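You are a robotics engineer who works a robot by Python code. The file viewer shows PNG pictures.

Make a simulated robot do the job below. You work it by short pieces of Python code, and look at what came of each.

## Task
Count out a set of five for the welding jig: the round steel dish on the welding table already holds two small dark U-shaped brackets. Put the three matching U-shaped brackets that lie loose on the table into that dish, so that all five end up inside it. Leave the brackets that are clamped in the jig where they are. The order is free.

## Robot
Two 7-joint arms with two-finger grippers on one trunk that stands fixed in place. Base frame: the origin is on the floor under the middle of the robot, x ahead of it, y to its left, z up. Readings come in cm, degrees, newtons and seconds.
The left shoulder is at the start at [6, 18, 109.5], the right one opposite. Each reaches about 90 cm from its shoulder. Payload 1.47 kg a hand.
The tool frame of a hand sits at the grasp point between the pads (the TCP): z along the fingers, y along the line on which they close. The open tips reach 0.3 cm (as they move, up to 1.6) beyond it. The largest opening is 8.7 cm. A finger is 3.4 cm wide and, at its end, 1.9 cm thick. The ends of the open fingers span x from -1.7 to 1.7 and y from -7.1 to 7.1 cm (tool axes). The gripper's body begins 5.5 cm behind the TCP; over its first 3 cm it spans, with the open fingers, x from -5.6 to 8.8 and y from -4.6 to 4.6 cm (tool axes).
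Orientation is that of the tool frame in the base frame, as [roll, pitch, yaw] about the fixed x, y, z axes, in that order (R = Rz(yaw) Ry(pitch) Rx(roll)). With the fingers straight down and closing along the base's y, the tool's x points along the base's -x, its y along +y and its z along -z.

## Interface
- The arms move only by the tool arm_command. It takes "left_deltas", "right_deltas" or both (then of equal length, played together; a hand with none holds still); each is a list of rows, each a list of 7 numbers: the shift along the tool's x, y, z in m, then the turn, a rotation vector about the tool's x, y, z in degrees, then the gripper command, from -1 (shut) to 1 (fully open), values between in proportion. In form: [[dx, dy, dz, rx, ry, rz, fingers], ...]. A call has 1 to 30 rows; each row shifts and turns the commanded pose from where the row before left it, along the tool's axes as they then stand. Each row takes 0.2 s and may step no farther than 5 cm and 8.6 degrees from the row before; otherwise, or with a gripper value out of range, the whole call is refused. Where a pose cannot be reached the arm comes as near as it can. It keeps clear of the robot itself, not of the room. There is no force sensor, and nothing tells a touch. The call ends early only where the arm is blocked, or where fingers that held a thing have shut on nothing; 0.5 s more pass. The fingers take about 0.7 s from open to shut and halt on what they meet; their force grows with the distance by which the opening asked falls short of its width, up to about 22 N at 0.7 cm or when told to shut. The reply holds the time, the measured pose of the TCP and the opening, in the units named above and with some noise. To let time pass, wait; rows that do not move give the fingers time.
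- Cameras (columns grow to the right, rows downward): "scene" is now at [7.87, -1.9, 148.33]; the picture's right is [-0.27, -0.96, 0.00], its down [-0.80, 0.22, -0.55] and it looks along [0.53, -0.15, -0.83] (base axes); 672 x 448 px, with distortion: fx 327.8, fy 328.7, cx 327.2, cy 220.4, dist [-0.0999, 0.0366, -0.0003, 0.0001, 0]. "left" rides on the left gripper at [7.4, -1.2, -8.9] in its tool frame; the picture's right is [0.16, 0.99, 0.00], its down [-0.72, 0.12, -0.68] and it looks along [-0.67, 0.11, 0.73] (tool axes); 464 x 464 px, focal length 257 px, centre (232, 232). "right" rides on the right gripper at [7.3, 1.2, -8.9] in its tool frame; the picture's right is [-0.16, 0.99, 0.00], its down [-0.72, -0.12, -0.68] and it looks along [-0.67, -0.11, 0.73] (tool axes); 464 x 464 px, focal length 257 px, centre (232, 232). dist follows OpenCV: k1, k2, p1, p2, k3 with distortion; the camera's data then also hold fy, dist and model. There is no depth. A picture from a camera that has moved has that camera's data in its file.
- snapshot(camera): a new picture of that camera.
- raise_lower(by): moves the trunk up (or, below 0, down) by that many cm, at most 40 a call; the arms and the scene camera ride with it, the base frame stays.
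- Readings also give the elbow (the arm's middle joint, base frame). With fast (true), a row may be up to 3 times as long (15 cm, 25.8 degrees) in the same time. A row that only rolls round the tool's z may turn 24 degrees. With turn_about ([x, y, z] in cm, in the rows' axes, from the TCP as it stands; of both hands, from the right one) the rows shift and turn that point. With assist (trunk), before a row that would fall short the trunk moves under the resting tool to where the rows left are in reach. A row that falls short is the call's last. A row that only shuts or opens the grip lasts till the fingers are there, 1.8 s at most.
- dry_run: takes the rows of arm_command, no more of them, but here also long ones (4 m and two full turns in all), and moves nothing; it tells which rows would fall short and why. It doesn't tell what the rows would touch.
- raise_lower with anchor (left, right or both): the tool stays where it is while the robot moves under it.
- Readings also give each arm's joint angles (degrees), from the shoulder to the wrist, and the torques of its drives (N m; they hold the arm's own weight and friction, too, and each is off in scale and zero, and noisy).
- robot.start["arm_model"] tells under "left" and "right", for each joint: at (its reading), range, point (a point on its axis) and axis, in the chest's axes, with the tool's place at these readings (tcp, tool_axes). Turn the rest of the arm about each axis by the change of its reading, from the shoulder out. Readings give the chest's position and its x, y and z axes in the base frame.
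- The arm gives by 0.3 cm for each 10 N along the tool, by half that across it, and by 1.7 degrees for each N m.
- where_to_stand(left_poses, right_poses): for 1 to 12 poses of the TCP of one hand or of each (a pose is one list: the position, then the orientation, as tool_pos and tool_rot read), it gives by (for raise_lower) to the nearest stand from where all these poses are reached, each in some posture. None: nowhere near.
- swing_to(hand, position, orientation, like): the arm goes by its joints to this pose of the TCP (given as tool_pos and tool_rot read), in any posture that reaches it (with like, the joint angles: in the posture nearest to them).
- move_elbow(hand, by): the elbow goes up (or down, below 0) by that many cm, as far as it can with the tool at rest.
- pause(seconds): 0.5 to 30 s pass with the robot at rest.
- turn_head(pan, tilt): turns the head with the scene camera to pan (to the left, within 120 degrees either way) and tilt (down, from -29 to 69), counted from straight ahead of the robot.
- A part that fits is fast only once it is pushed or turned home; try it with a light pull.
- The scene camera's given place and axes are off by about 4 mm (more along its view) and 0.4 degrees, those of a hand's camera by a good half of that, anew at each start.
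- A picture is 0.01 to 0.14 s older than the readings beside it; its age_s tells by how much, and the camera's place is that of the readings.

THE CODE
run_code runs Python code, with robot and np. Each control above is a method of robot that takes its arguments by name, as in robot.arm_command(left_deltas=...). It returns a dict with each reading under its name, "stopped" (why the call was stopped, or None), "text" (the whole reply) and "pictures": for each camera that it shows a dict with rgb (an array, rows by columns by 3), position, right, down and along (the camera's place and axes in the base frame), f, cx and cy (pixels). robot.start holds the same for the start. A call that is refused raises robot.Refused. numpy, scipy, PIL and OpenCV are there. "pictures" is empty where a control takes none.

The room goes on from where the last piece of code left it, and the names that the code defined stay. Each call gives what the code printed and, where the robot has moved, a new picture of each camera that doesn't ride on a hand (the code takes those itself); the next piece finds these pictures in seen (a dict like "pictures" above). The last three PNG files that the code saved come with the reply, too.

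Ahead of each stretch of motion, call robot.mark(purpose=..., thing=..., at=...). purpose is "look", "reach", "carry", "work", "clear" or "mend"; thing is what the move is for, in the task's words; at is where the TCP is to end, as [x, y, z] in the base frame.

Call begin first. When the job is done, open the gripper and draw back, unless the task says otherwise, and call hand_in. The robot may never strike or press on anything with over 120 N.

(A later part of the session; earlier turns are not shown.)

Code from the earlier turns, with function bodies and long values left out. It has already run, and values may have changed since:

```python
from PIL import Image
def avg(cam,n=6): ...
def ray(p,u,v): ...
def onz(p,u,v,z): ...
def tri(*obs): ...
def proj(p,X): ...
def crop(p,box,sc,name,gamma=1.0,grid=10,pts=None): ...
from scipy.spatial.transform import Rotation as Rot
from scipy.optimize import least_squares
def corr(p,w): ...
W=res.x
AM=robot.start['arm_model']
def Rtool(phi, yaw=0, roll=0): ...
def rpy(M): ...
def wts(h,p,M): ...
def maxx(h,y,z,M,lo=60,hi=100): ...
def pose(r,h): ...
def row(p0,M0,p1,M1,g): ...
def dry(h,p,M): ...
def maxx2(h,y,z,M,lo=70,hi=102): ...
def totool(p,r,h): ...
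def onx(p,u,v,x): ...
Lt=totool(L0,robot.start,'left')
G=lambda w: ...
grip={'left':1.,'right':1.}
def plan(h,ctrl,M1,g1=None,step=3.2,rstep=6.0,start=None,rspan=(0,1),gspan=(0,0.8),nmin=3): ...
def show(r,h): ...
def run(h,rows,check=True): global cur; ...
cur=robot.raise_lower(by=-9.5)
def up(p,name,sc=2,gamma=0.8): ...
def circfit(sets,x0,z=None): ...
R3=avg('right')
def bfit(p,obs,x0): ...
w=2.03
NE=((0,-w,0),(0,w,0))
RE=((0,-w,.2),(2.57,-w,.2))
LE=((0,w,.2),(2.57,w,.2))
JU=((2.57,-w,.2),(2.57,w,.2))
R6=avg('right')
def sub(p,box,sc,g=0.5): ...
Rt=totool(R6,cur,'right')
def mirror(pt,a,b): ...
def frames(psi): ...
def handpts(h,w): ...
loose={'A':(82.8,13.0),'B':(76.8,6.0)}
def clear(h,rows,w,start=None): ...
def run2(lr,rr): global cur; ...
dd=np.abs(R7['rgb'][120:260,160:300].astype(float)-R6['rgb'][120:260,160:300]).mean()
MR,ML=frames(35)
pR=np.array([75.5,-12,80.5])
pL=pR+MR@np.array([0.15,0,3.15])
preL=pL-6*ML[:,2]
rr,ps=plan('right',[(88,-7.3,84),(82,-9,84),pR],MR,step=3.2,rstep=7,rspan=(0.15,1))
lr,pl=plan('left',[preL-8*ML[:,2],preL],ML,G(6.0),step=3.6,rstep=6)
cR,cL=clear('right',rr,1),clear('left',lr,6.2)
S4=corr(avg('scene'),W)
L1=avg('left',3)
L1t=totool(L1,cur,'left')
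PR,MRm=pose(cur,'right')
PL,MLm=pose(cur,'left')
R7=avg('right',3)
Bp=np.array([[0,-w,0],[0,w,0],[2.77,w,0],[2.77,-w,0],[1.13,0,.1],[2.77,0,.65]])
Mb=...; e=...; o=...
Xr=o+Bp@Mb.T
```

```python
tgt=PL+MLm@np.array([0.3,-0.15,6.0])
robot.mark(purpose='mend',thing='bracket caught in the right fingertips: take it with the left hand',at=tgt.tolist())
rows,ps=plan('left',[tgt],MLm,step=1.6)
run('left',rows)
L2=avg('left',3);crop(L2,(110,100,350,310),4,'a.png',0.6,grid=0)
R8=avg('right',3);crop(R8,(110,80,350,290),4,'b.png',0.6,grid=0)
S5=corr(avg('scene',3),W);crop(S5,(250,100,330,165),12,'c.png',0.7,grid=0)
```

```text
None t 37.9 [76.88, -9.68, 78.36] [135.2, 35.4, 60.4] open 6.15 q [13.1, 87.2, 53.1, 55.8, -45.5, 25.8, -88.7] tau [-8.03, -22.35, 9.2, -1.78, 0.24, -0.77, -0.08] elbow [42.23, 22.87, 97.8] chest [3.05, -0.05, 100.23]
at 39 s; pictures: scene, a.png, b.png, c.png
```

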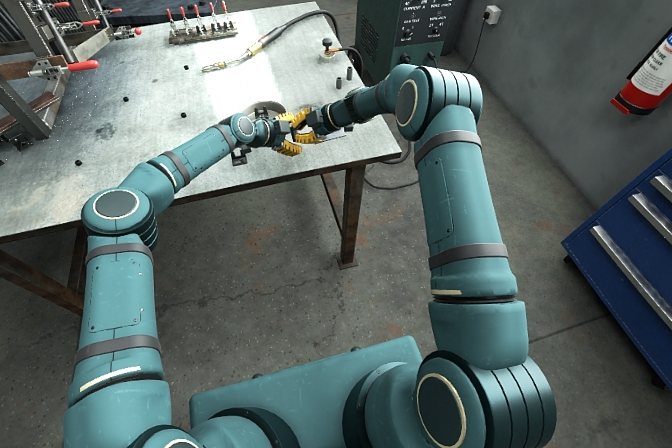

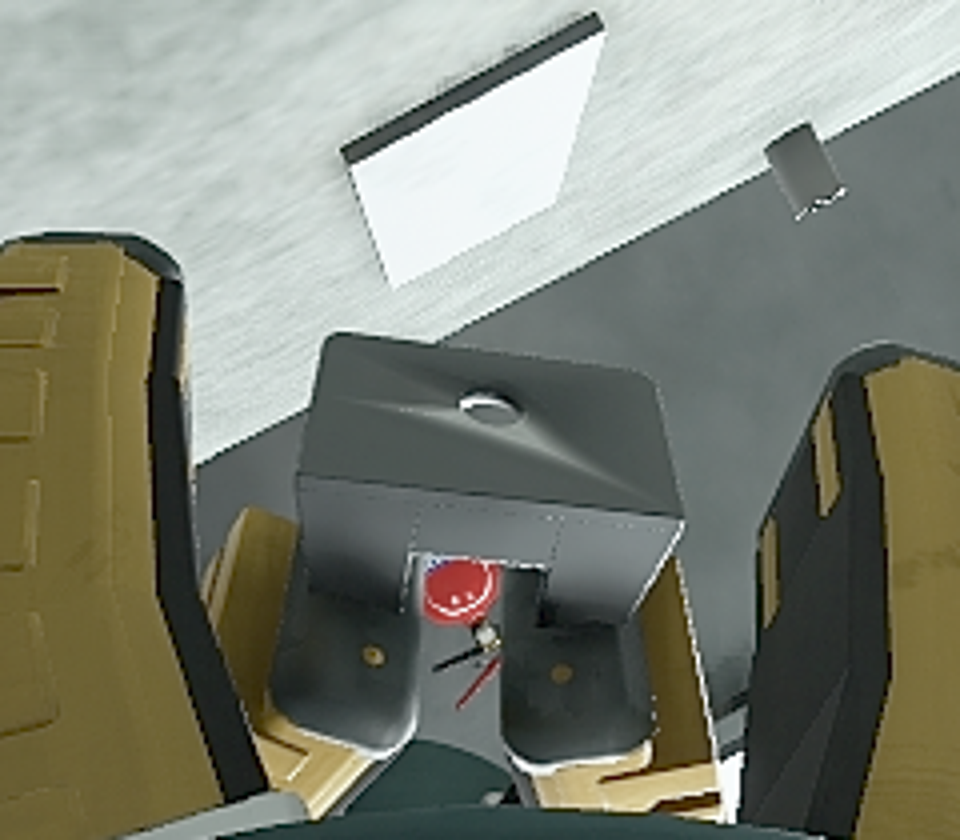

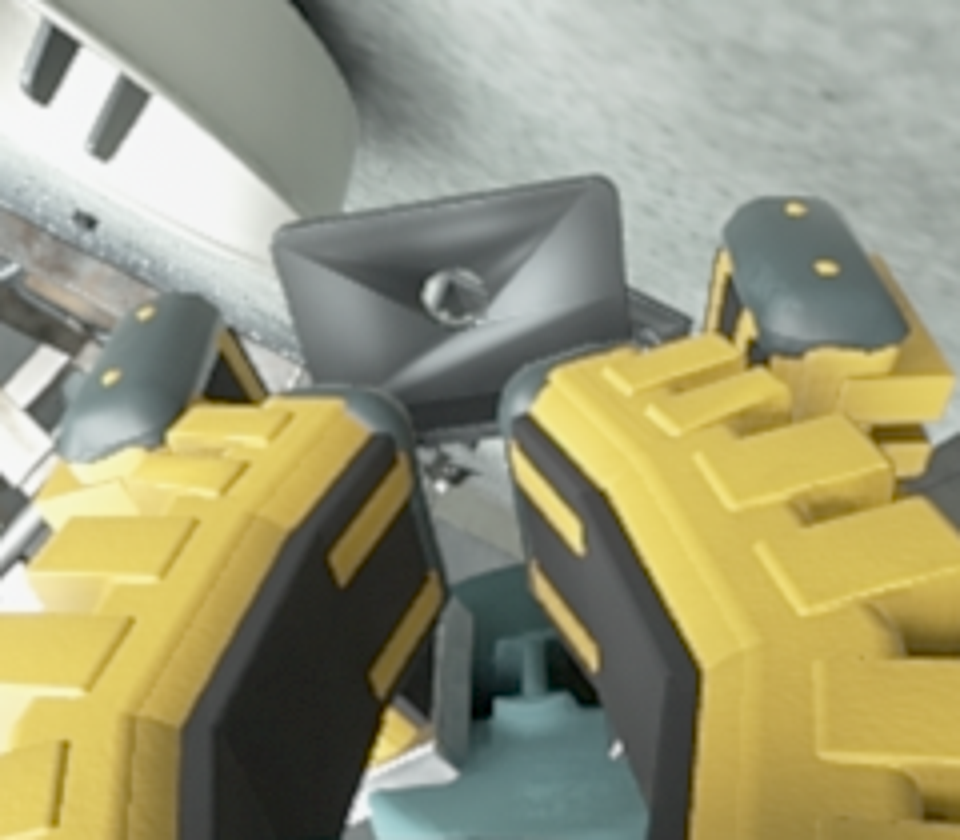

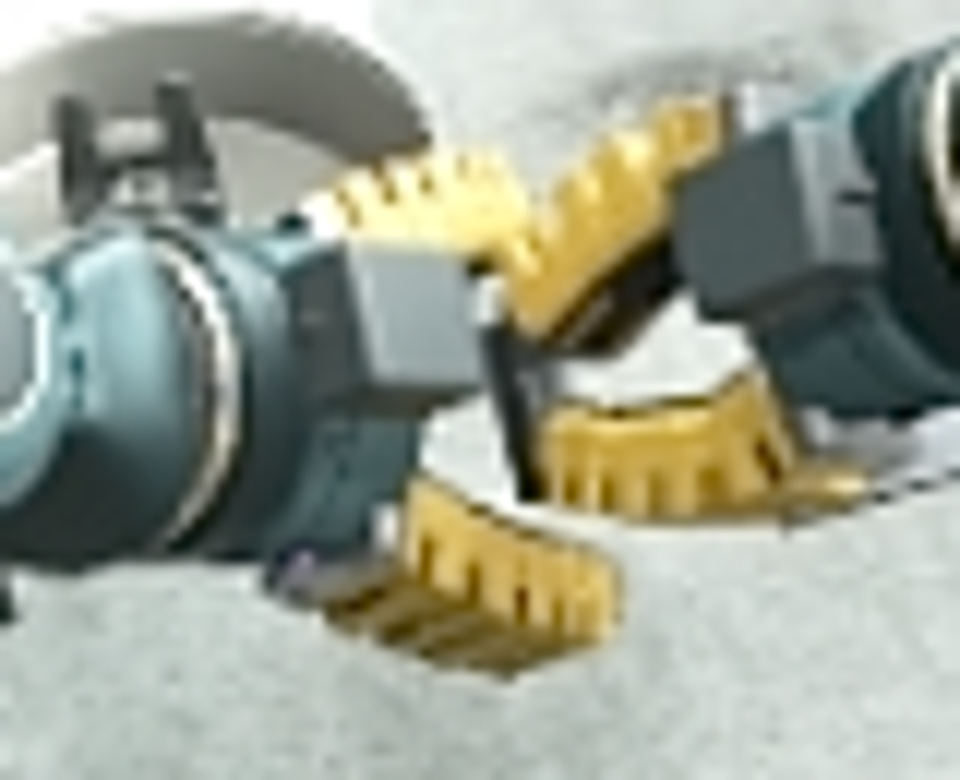

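```python
run('left',[[0,0,0,0,0,0,G(3.2)]],check=False);show(cur,'right')
L2=avg('left',3);crop(L2,(110,100,350,310),4,'a.png',0.6,grid=0)
R8=avg('right',3);crop(R8,(110,80,350,290),4,'b.png',0.6,grid=0)
```

```text
None t 42.4 [76.88, -9.7, 78.34] [135.2, 35.5, 60.3] open 3.88 q [13.1, 87.3, 53.1, 55.8, -45.5, 25.7, -88.7] tau [-7.26, -22.39, 9.59, -2.23, 0.24, -0.69, -0.16] elbow [42.23, 22.87, 97.8] chest [3.05, -0.06, 100.23]
None t 42.4 [75.41, -12.01, 80.39] [-135.2, 35.6, -60.1] open 1.06 q [4.8, 63.5, -8.7, 66.6, -117.8, -45.1, 18.9] tau [-7.33, -22.42, 3.43, -4.62, 0.85, -0.48, -0.19] elbow [40.12, -25.26, 111.07] chest [3.05, -0.06, 100.23]
at 43 s; pictures: scene, a.png, b.png
```

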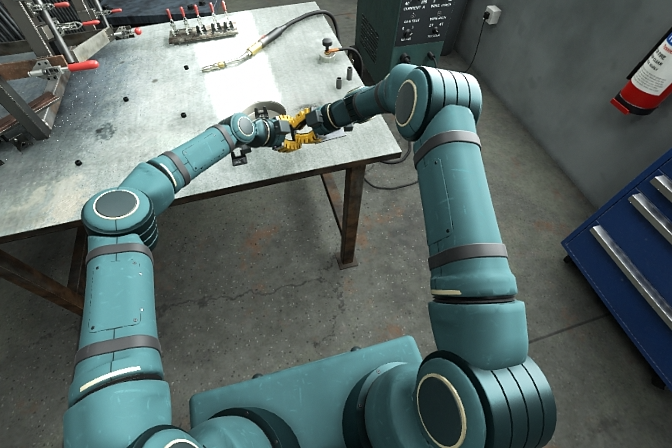

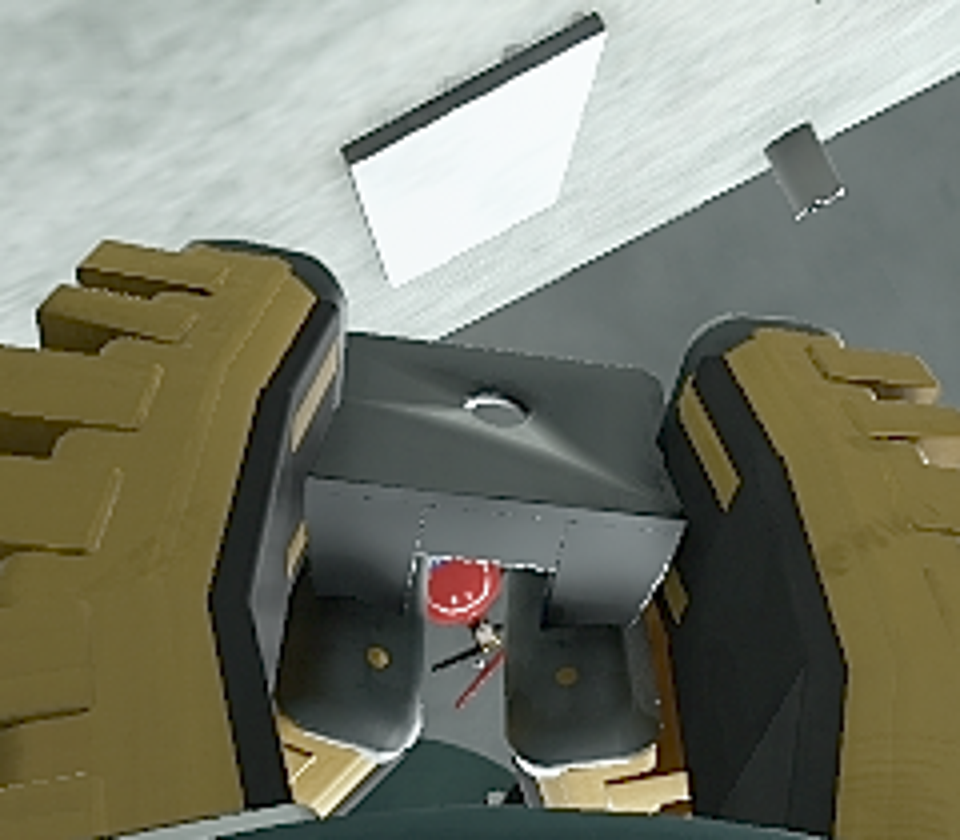

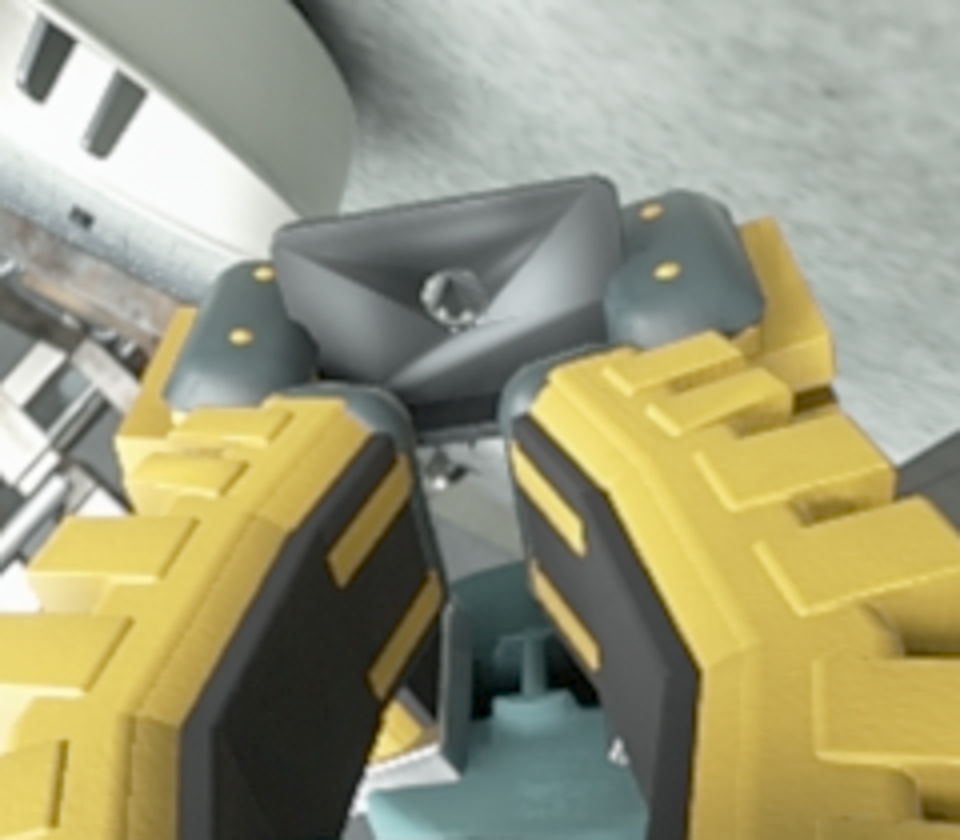

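```python
PR,MRm=pose(cur,'right')
robot.mark(purpose='mend',thing='bracket: draw the right fingers off it',at=(PR-2.4*MRm[:,2]).tolist())
run('right',[[0,0,-0.004,0,0,0,1]]*6);show(cur,'left')
L3=avg('left',3);crop(L3,(110,100,350,310),4,'a.png',0.6,grid=0)
R9=avg('right',3);crop(R9,(110,80,350,290),4,'b.png',0.6,grid=0)
```

```text
None t 45.4 [74.63, -12.87, 81.09] [-135.3, 35.6, -60.3] open 1.06 q [5.1, 61.5, -9.0, 69.0, -117.6, -45.3, 18.2] tau [-1.58, -32.17, -0.52, -6.15, 0.54, -1.52, -0.22] elbow [39.71, -26.4, 112.36] chest [3.06, -0.05, 100.23]
None t 45.4 [76.26, -10.67, 79.02] [134.8, 36.1, 59.3] open 4.03 q [12.7, 86.8, 53.2, 57.1, -45.3, 25.4, -88.1] tau [7.58, -20.65, 0.52, -12.28, -1.83, -1.06, -0.17] elbow [42.05, 22.51, 98.24] chest [3.06, -0.05, 100.23]
at 46 s; pictures: scene, a.png, b.png
```

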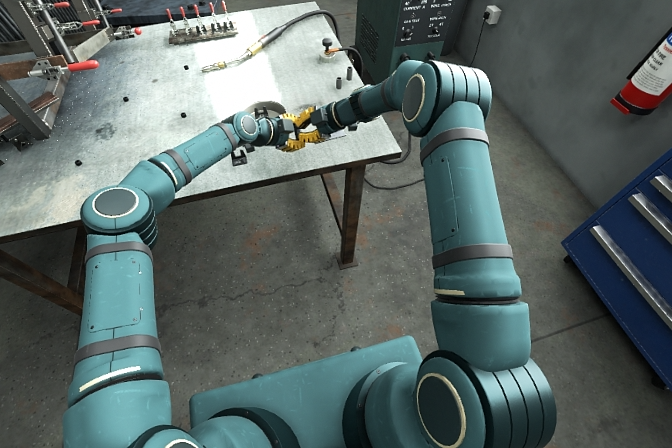

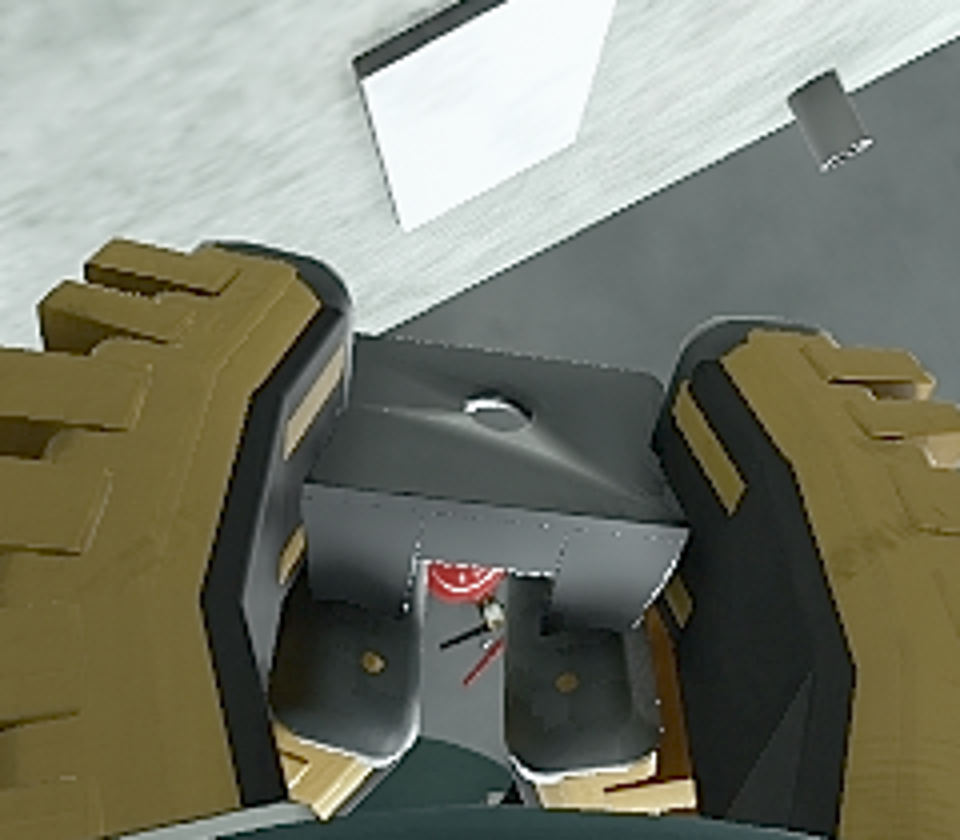

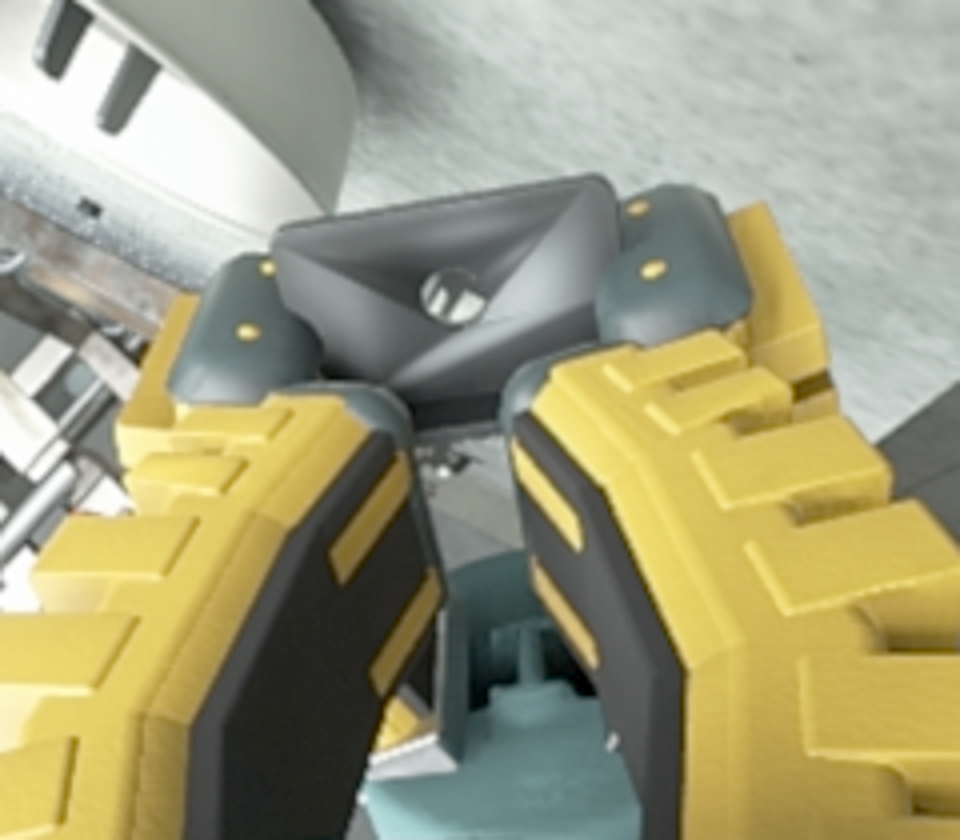

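```python
def fk(h,q):
    m=AM[h];T=np.eye(3);t=np.zeros(3);ax=[];pt=[]
    for i in range(7):
        a=T@np.array(m['axis'][i]);p=T@np.array(m['point'][i])+t;ax.append(a);pt.append(p)
        Rm=Rot.from_rotvec(a/np.linalg.norm(a)*np.radians(q[i]-m['at'][i])).as_matrix();T=Rm@T;t=Rm@(t-p)+p
    tcp=T@np.array(m['tcp'])+t
    J=np.array([np.r_[np.cross(a,(tcp-p)/100),a] for a,p in zip(ax,pt)])
    return tcp,J
tau0={'left':np.array([-7.26,-22.39,9.59,-2.23,0.24,-0.69,-0.16]),'right':np.array([-7.33,-22.42,3.43,-4.62,0.85,-0.48,-0.19])}
def force():
    out={}
    for h in('left','right'):
        tcp,J=fk(h,cur[h+'_joint angles']);d=np.array(cur[h+'_joint torques'])-tau0[h];wt=np.array([1,1,1,1,3,3,3.])
        F=np.linalg.lstsq(J[:,:3]*wt[:,None],d*wt,rcond=None)[0];W6=np.linalg.lstsq(J*wt[:,None],d*wt,rcond=None)[0]
        M=pose(cur,'right')[1];print(h,'F in R axes',M.T@F,'|',M.T@W6[:3],M.T@W6[3:]);out[h]=np.linalg.norm(F)
    return out
force()
```

```text
left F in R axes [ 8.09 -3.62 25.2 ] | [13.75 -9.9  27.27] [0.02 0.38 1.38]
right F in R axes [ -4.4    3.79 -24.1 ] | [ -4.13   3.46 -23.92] [-0.08 -0.05 -0.02]
at 46 s; pictures: none, as the robot has not moved
```

```python
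robot.mark(purpose='mend',thing='bracket: draw the right fingers off it',at=(PR-4.0*MRm[:,2]).tolist())
run('right',[[0,0,-0.004,2,0,0,1]]*4);show(cur,'left');force()
def looks():
    global Lx,Rx
    Lx=avg('left',3);crop(Lx,(110,100,350,310),4,'a.png',0.6,grid=0)
    Rx=avg('right',3);crop(Rx,(110,80,350,290),4,'b.png',0.6,grid=0)
looks()
```

```text
None t 48.5 [74.13, -13.5, 81.61] [-129.0, 35.8, -60.6] open 0.93 q [9.9, 58.6, -2.0, 75.8, -110.8, -39.2, 7.4] tau [2.14, -39.14, 0.42, -7.55, 1.03, -2.49, -0.26] elbow [38.55, -28.81, 112.88] chest [3.04, -0.06, 100.19]
None t 48.5 [75.89, -11.25, 79.44] [133.5, 35.2, 57.2] open 4.09 q [12.7, 86.4, 53.5, 58.2, -45.8, 24.9, -89.1] tau [16.82, -20.2, -5.47, -18.27, -2.51, -1.29, 0.7] elbow [42.28, 22.78, 98.3] chest [3.04, -0.06, 100.19]
left F in R axes [11.66 -1.4  40.32] | [17.53 -7.42 40.98] [-0.9  -0.89  1.42]
right F in R axes [ -9.96   1.23 -40.85] | [ -9.05   2.62 -40.59] [ 0.82 -0.4  -0.11]
at 49 s; pictures: scene, a.png, b.png
```

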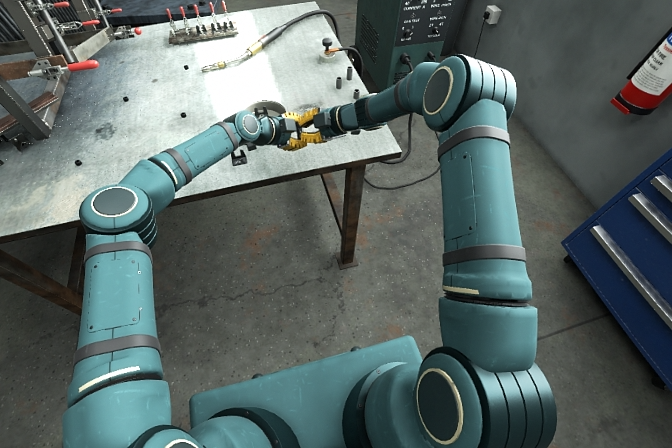

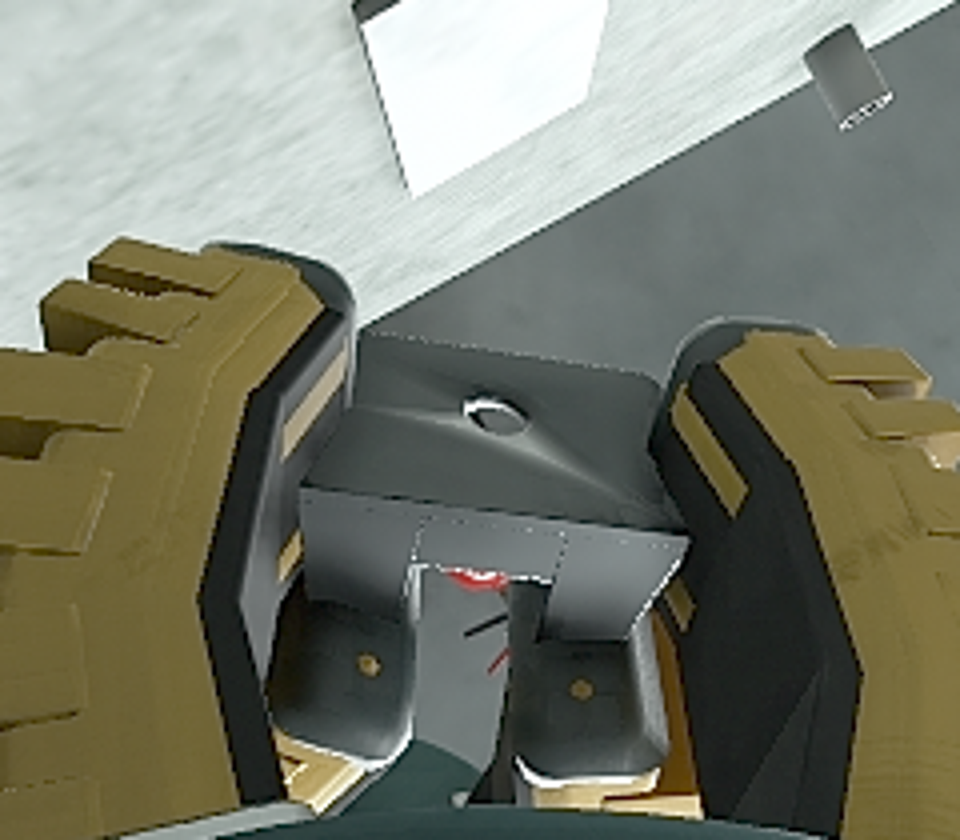

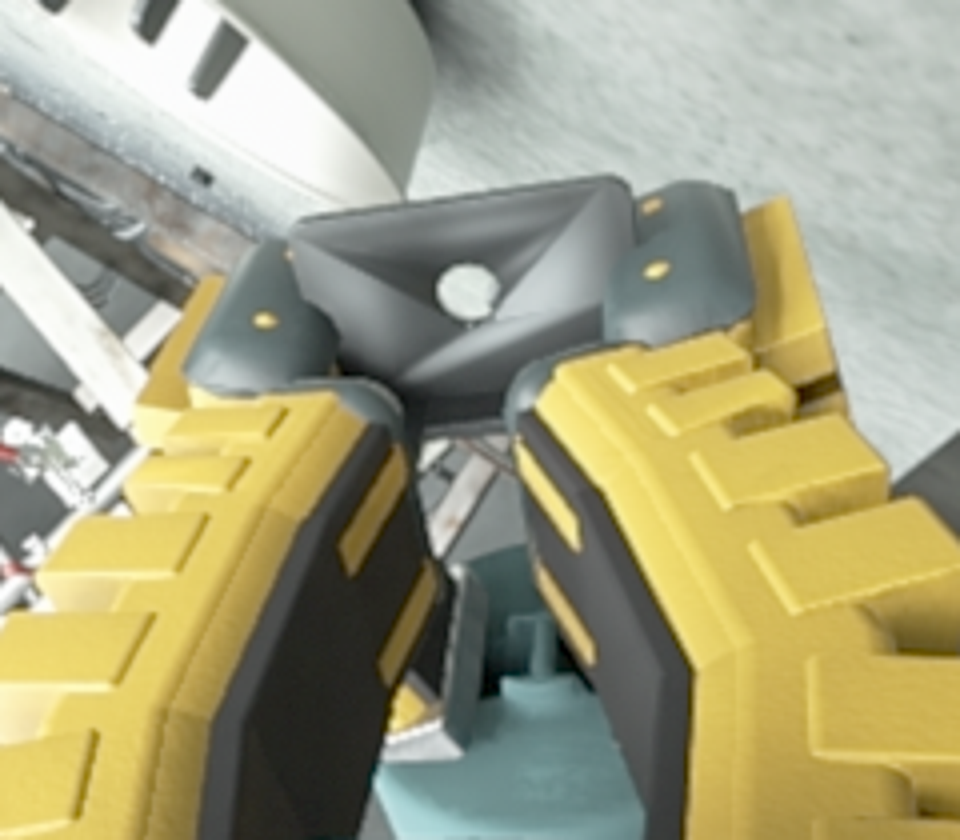

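```python
Ly=avg('left',3);Ry=avg('right',3)
box=(172,212,292,302)
Image.fromarray(np.vstack([np.hstack([sub(p,box,7) for p in(L2,L3)]),np.hstack([sub(p,box,7) for p in(Lx,Ly)])])).save('a.png')
box=(160,150,290,260)
Image.fromarray(np.vstack([np.hstack([sub(p,box,6) for p in(R3,R8)]),np.hstack([sub(p,box,6) for p in(Rx,Ry)])])).save('b.png')
```

```text
at 51 s; pictures: a.png, b.png
```

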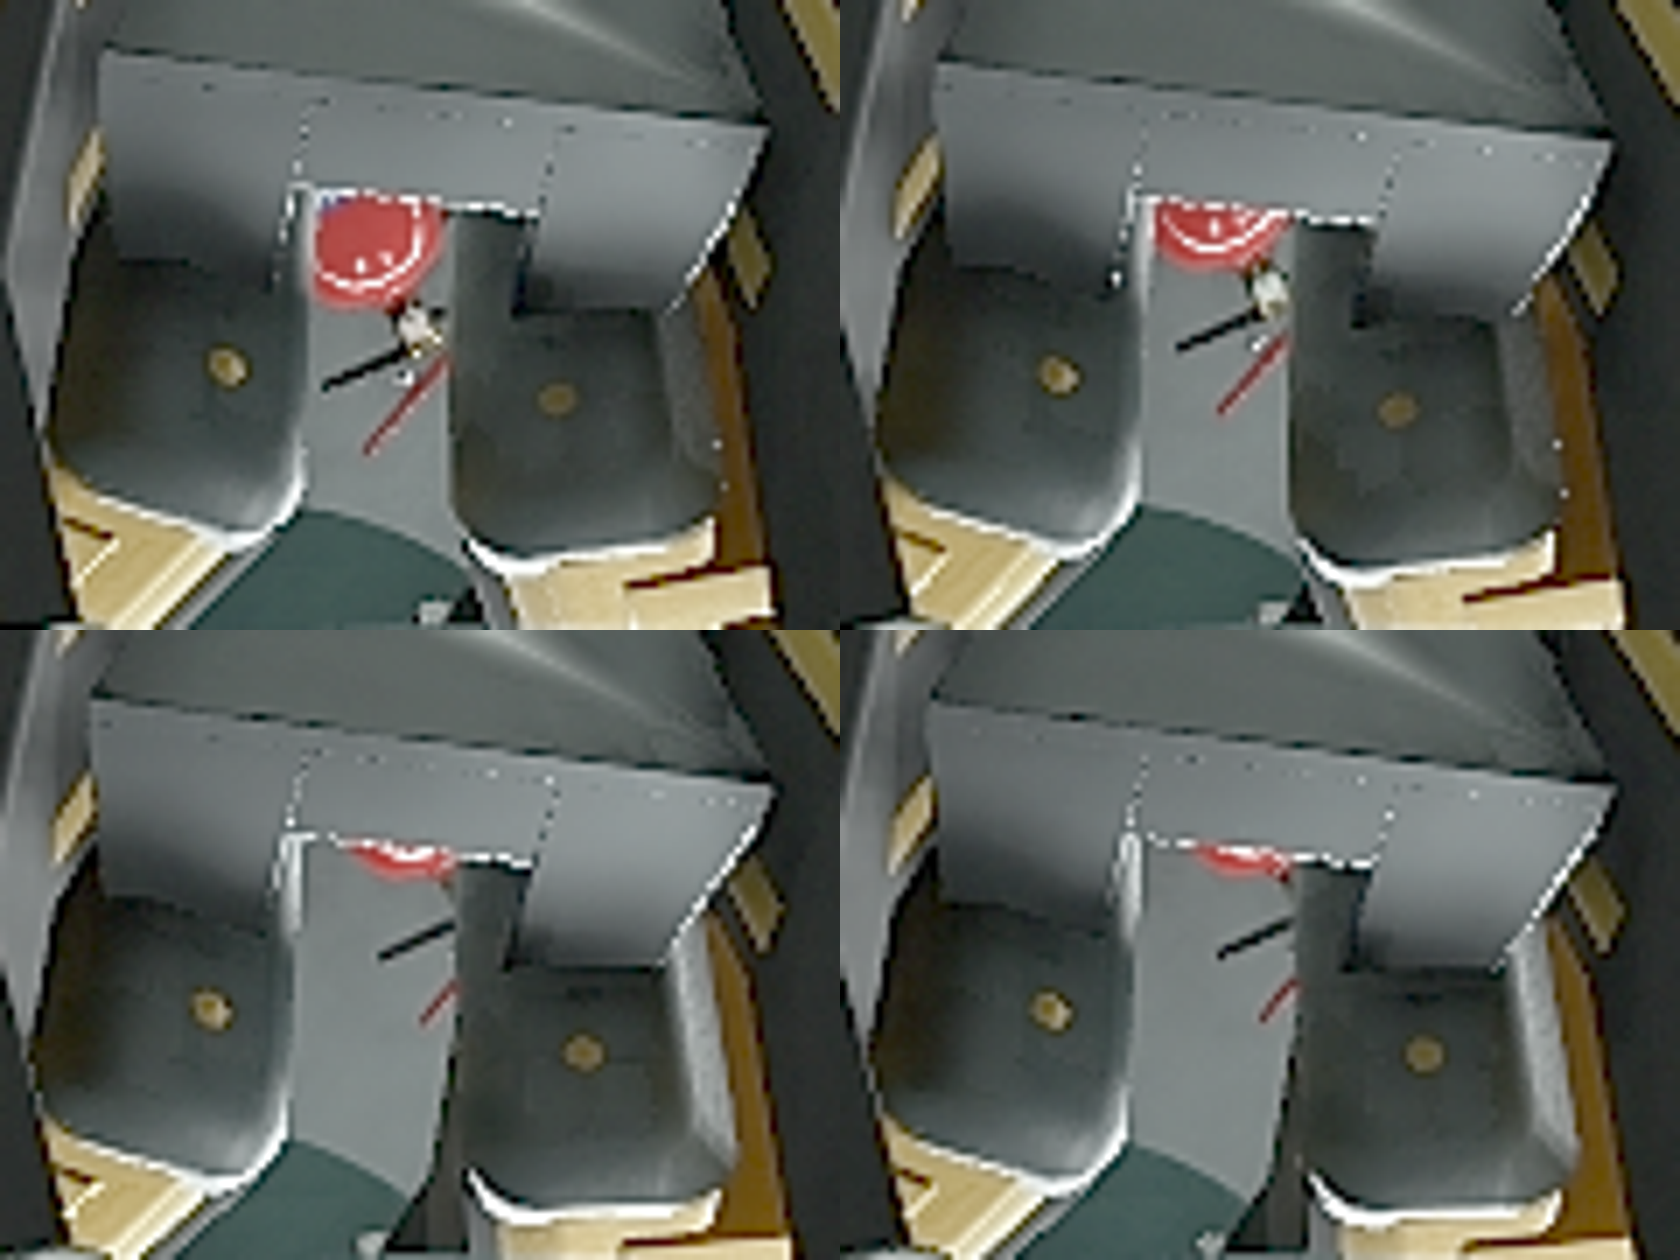

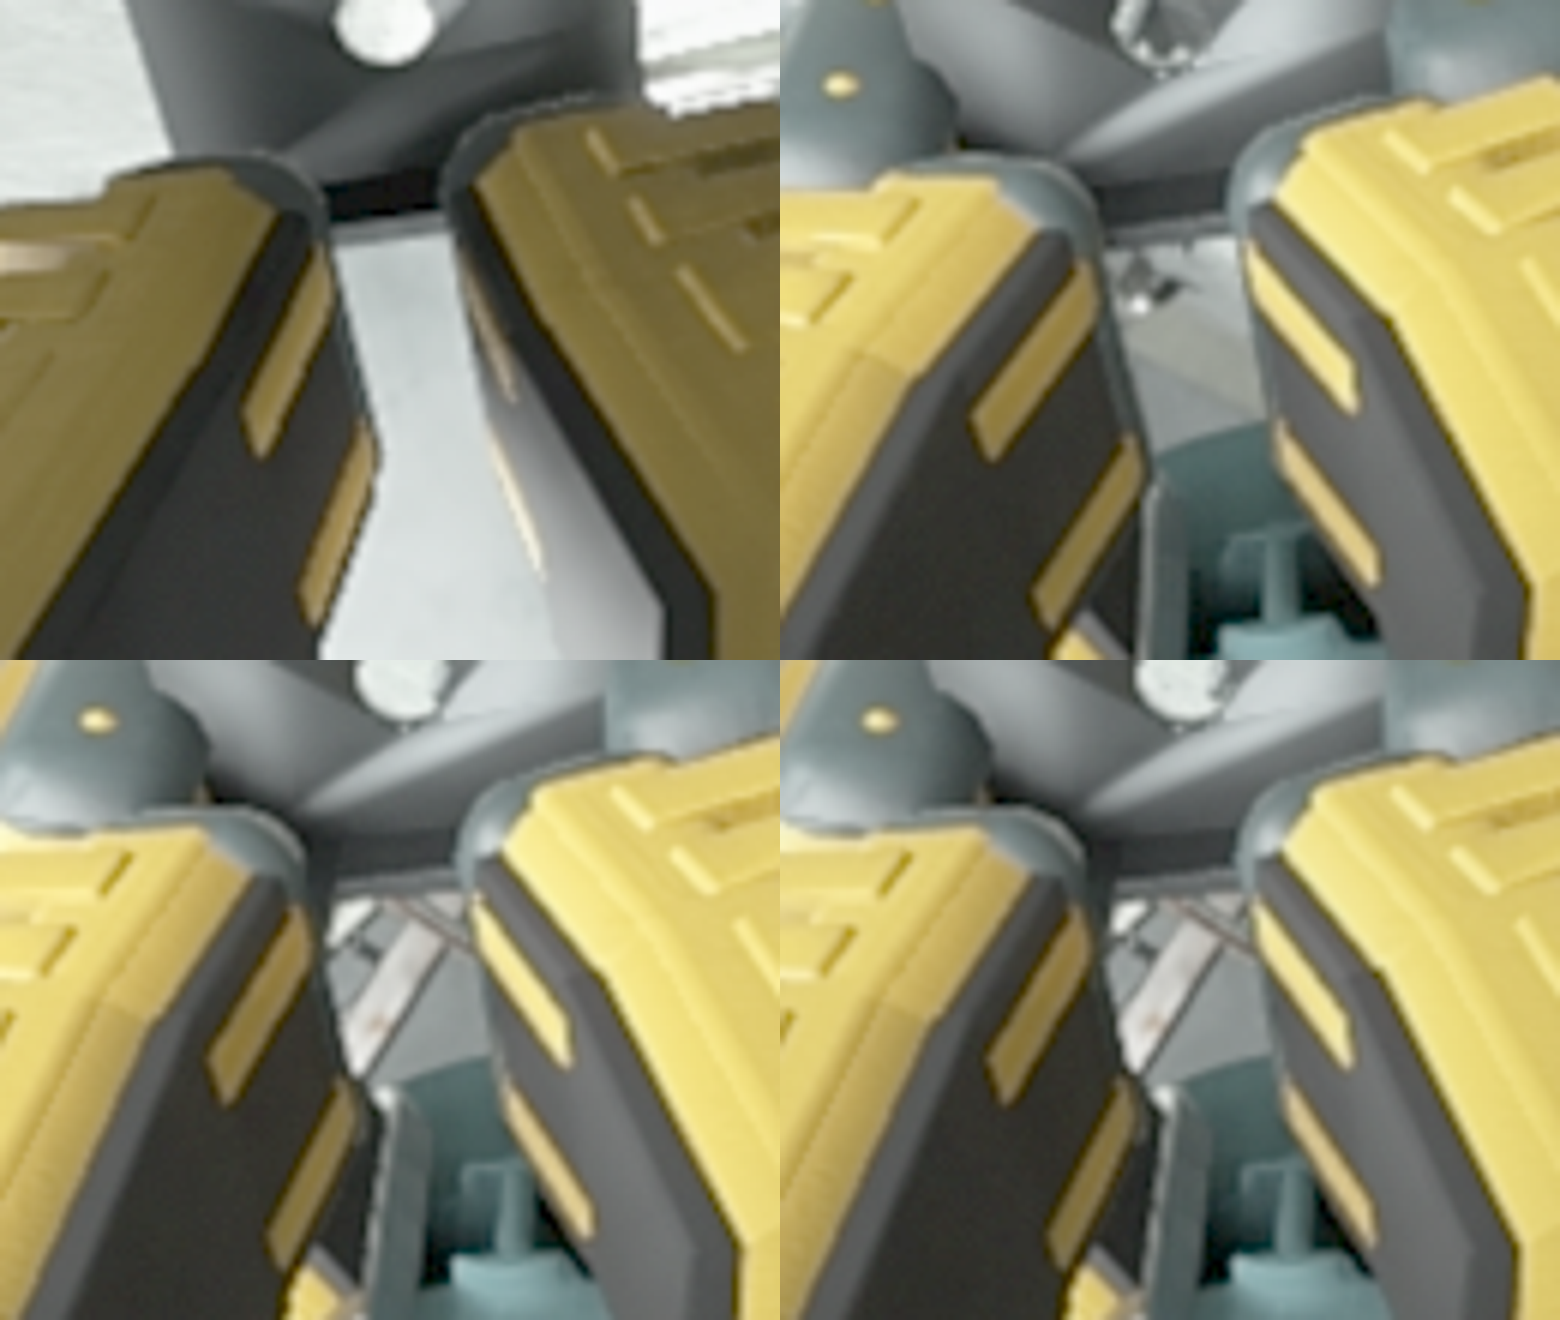

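```python
robot.mark(purpose='mend',thing='bracket: draw the right fingers off it',at=(PR-4.8*MRm[:,2]).tolist())
run('right',[[0,0,-0.002,2,0,0,1]]*4);show(cur,'left');force()
looks()
```

```text
stopped in row 4 (left hand): the held thing left the tool; the commanded pose is now the measured one t 53.2 [73.3, -15.3, 82.87] [-118.9, 35.4, -60.7] open 8.71 q [17.6, 55.4, 6.6, 84.3, -95.5, -35.1, -13.2] tau [-6.96, -21.32, 5.29, -3.08, 0.63, -0.99, -0.18] elbow [36.83, -32.8, 113.38] chest [3.06, -0.05, 100.19]
stopped in row 4 (left hand): the held thing left the tool; the commanded pose is now the measured one t 53.2 [76.81, -9.6, 78.24] [135.2, 35.2, 59.9] open 3.35 q [13.0, 87.3, 53.2, 55.5, -45.6, 26.1, -89.2] tau [-8.02, -21.5, 9.87, -2.12, 0.31, -0.62, -0.14] elbow [42.11, 22.73, 97.85] chest [3.06, -0.05, 100.19]
left F in R axes [ 1.62 -0.07 -0.5 ] | [ 3.71 -1.97  1.3 ] [-0.    0.49  0.37]
right F in R axes [-2.89  2.48 -1.84] | [-2.45  3.71 -1.68] [ 0.66 -0.16 -0.  ]
at 53 s; pictures: scene, a.png, b.png
```

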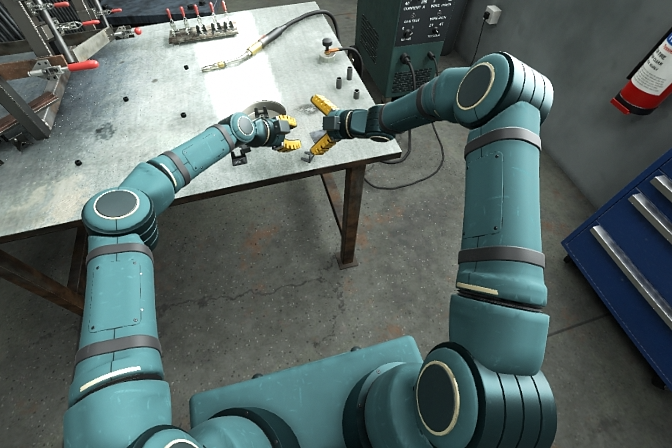

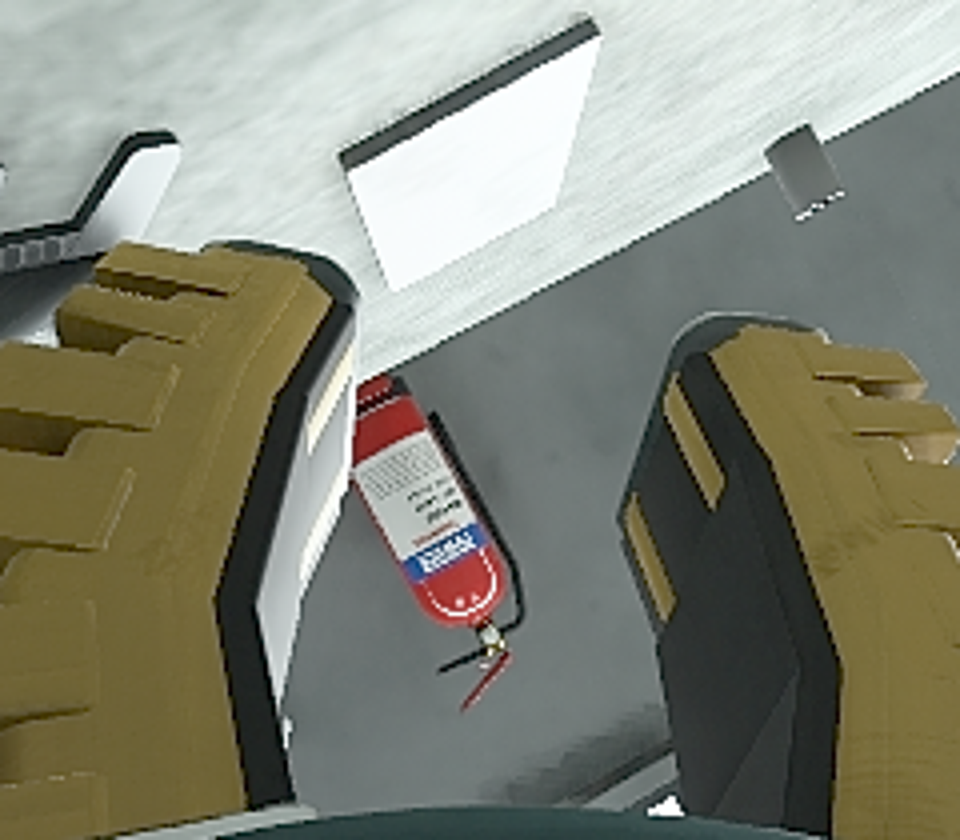

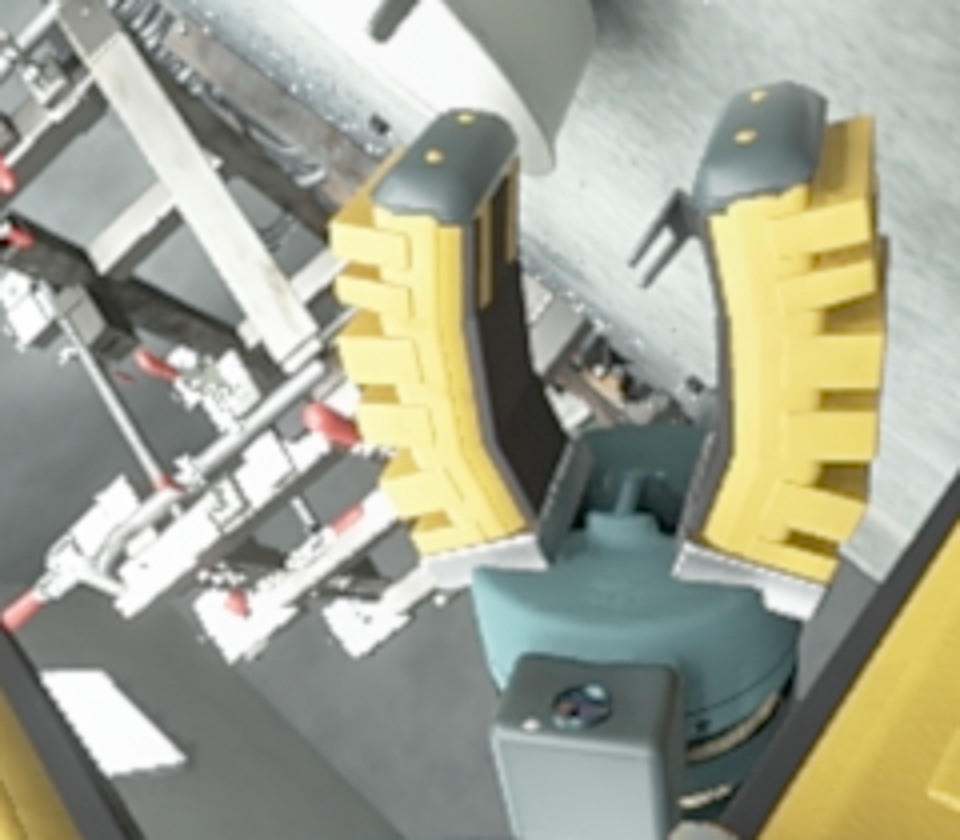

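```python
L4=avg('left',4);R10=avg('right',4);S6=corr(avg('scene',4),W)
up(L4,'l.png',gamma=0.6);up(R10,'r.png',gamma=0.6);crop(S6,(250,85,360,180),10,'c.png',0.7)
```

```text
at 53 s; pictures: l.png, r.png, c.png
```

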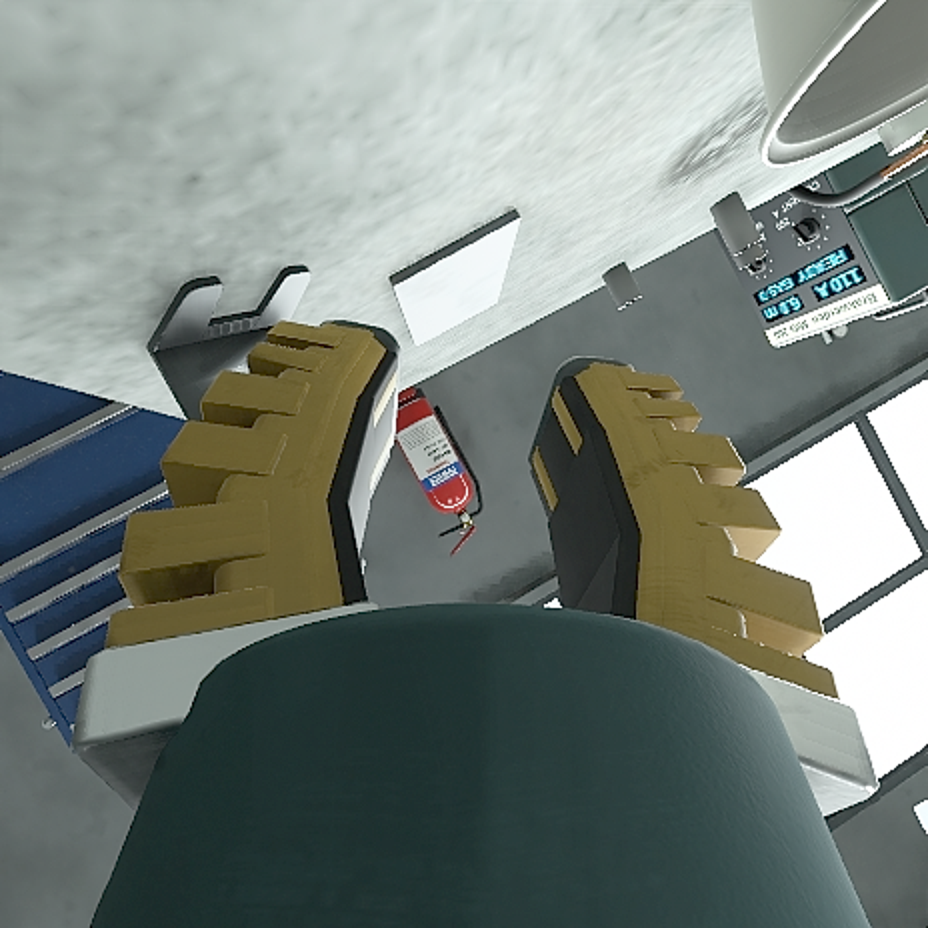

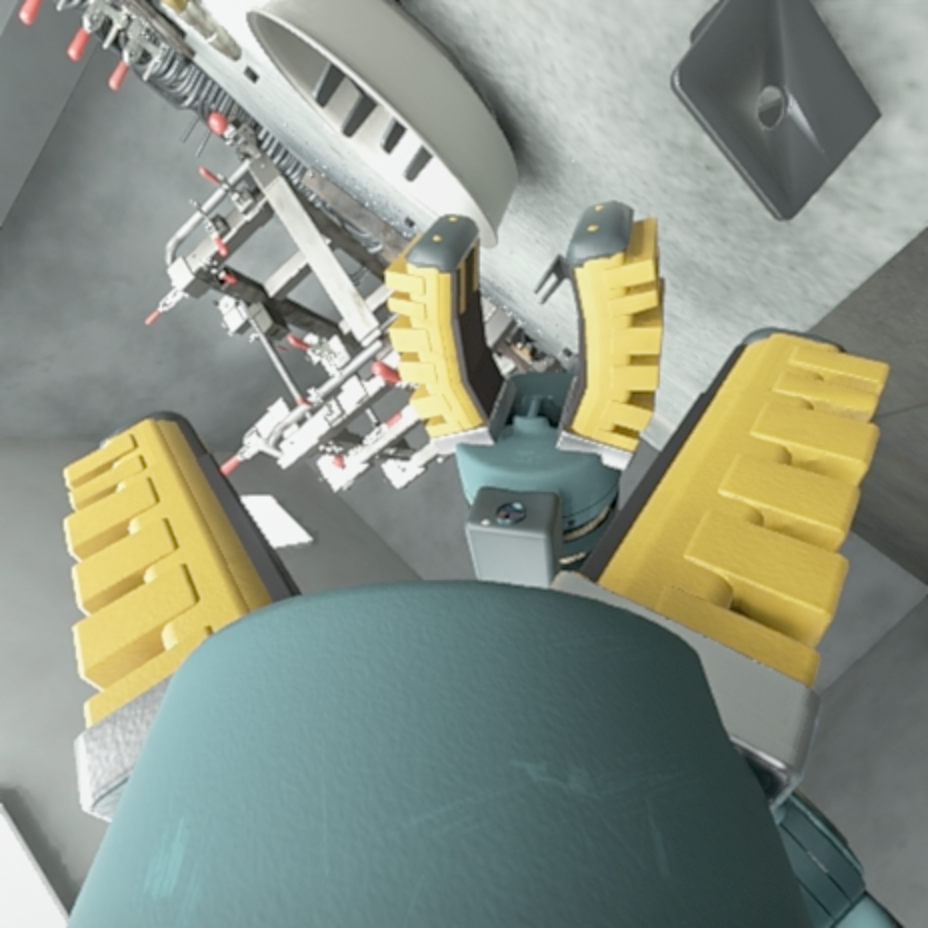

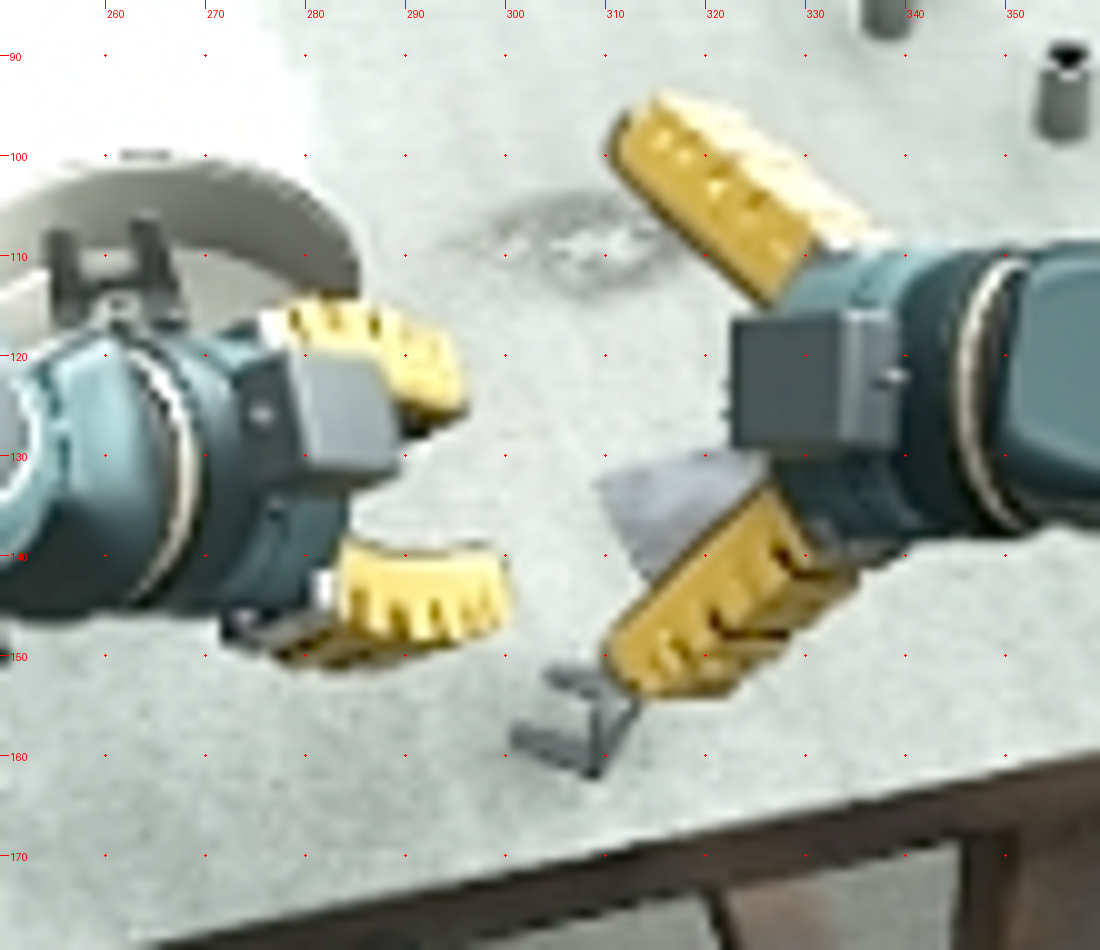

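```python
w=2.07
def lying(c):
    a=np.radians(c[2]);bz=np.array([np.cos(a),np.sin(a),0]);bx=np.array([0,0,-1.]);by=np.cross(bz,bx);return np.array([c[0],c[1],72+2.77]),np.c_[bx,by,bz]
obs=[(R10,(0,-w,0.1),(334,40)),(R10,(0,w,0.1),(391.5,112)),(R10,(2.77,w,0),(441,58)),(L4,(2.77,w,0),(73.5,174)),(L4,(2.77,1.3,3),(102,138.5)),(L4,(2.77,-1.3,3),(147.5,132.5))]
def f(c):
    o,M=lying(c);return np.concatenate([proj(p,o+M@np.array(X))[0]-uv for p,X,uv in obs])
r=least_squares(f,[73,-15,65]);print(r.x,r.fun);cC=r.x
o,M=lying(cC);print(M)
crop(S6,(290,135,330,170),20,'c.png',0.7,pts=proj(S6,[o+M@np.array(X) for _,X,_ in obs]))
print([onz(S6,*uv,72) for uv in[(270,178),(300,171.5),(330,165)]])
```

```text
[ 72.73 -14.43  56.66] [-1.2   4.93  0.91  2.64 -1.    2.31  6.45  1.98  1.48  5.55  2.47  3.91]
[[ 0.   -0.84  0.55]
 [ 0.    0.55  0.84]
 [-1.    0.    0.  ]]
[array([68.16, -1.57, 72.  ]), array([68.3 , -9.92, 72.  ]), array([ 68.47, -18.49,  72.  ])]
at 53 s; pictures: c.png
```

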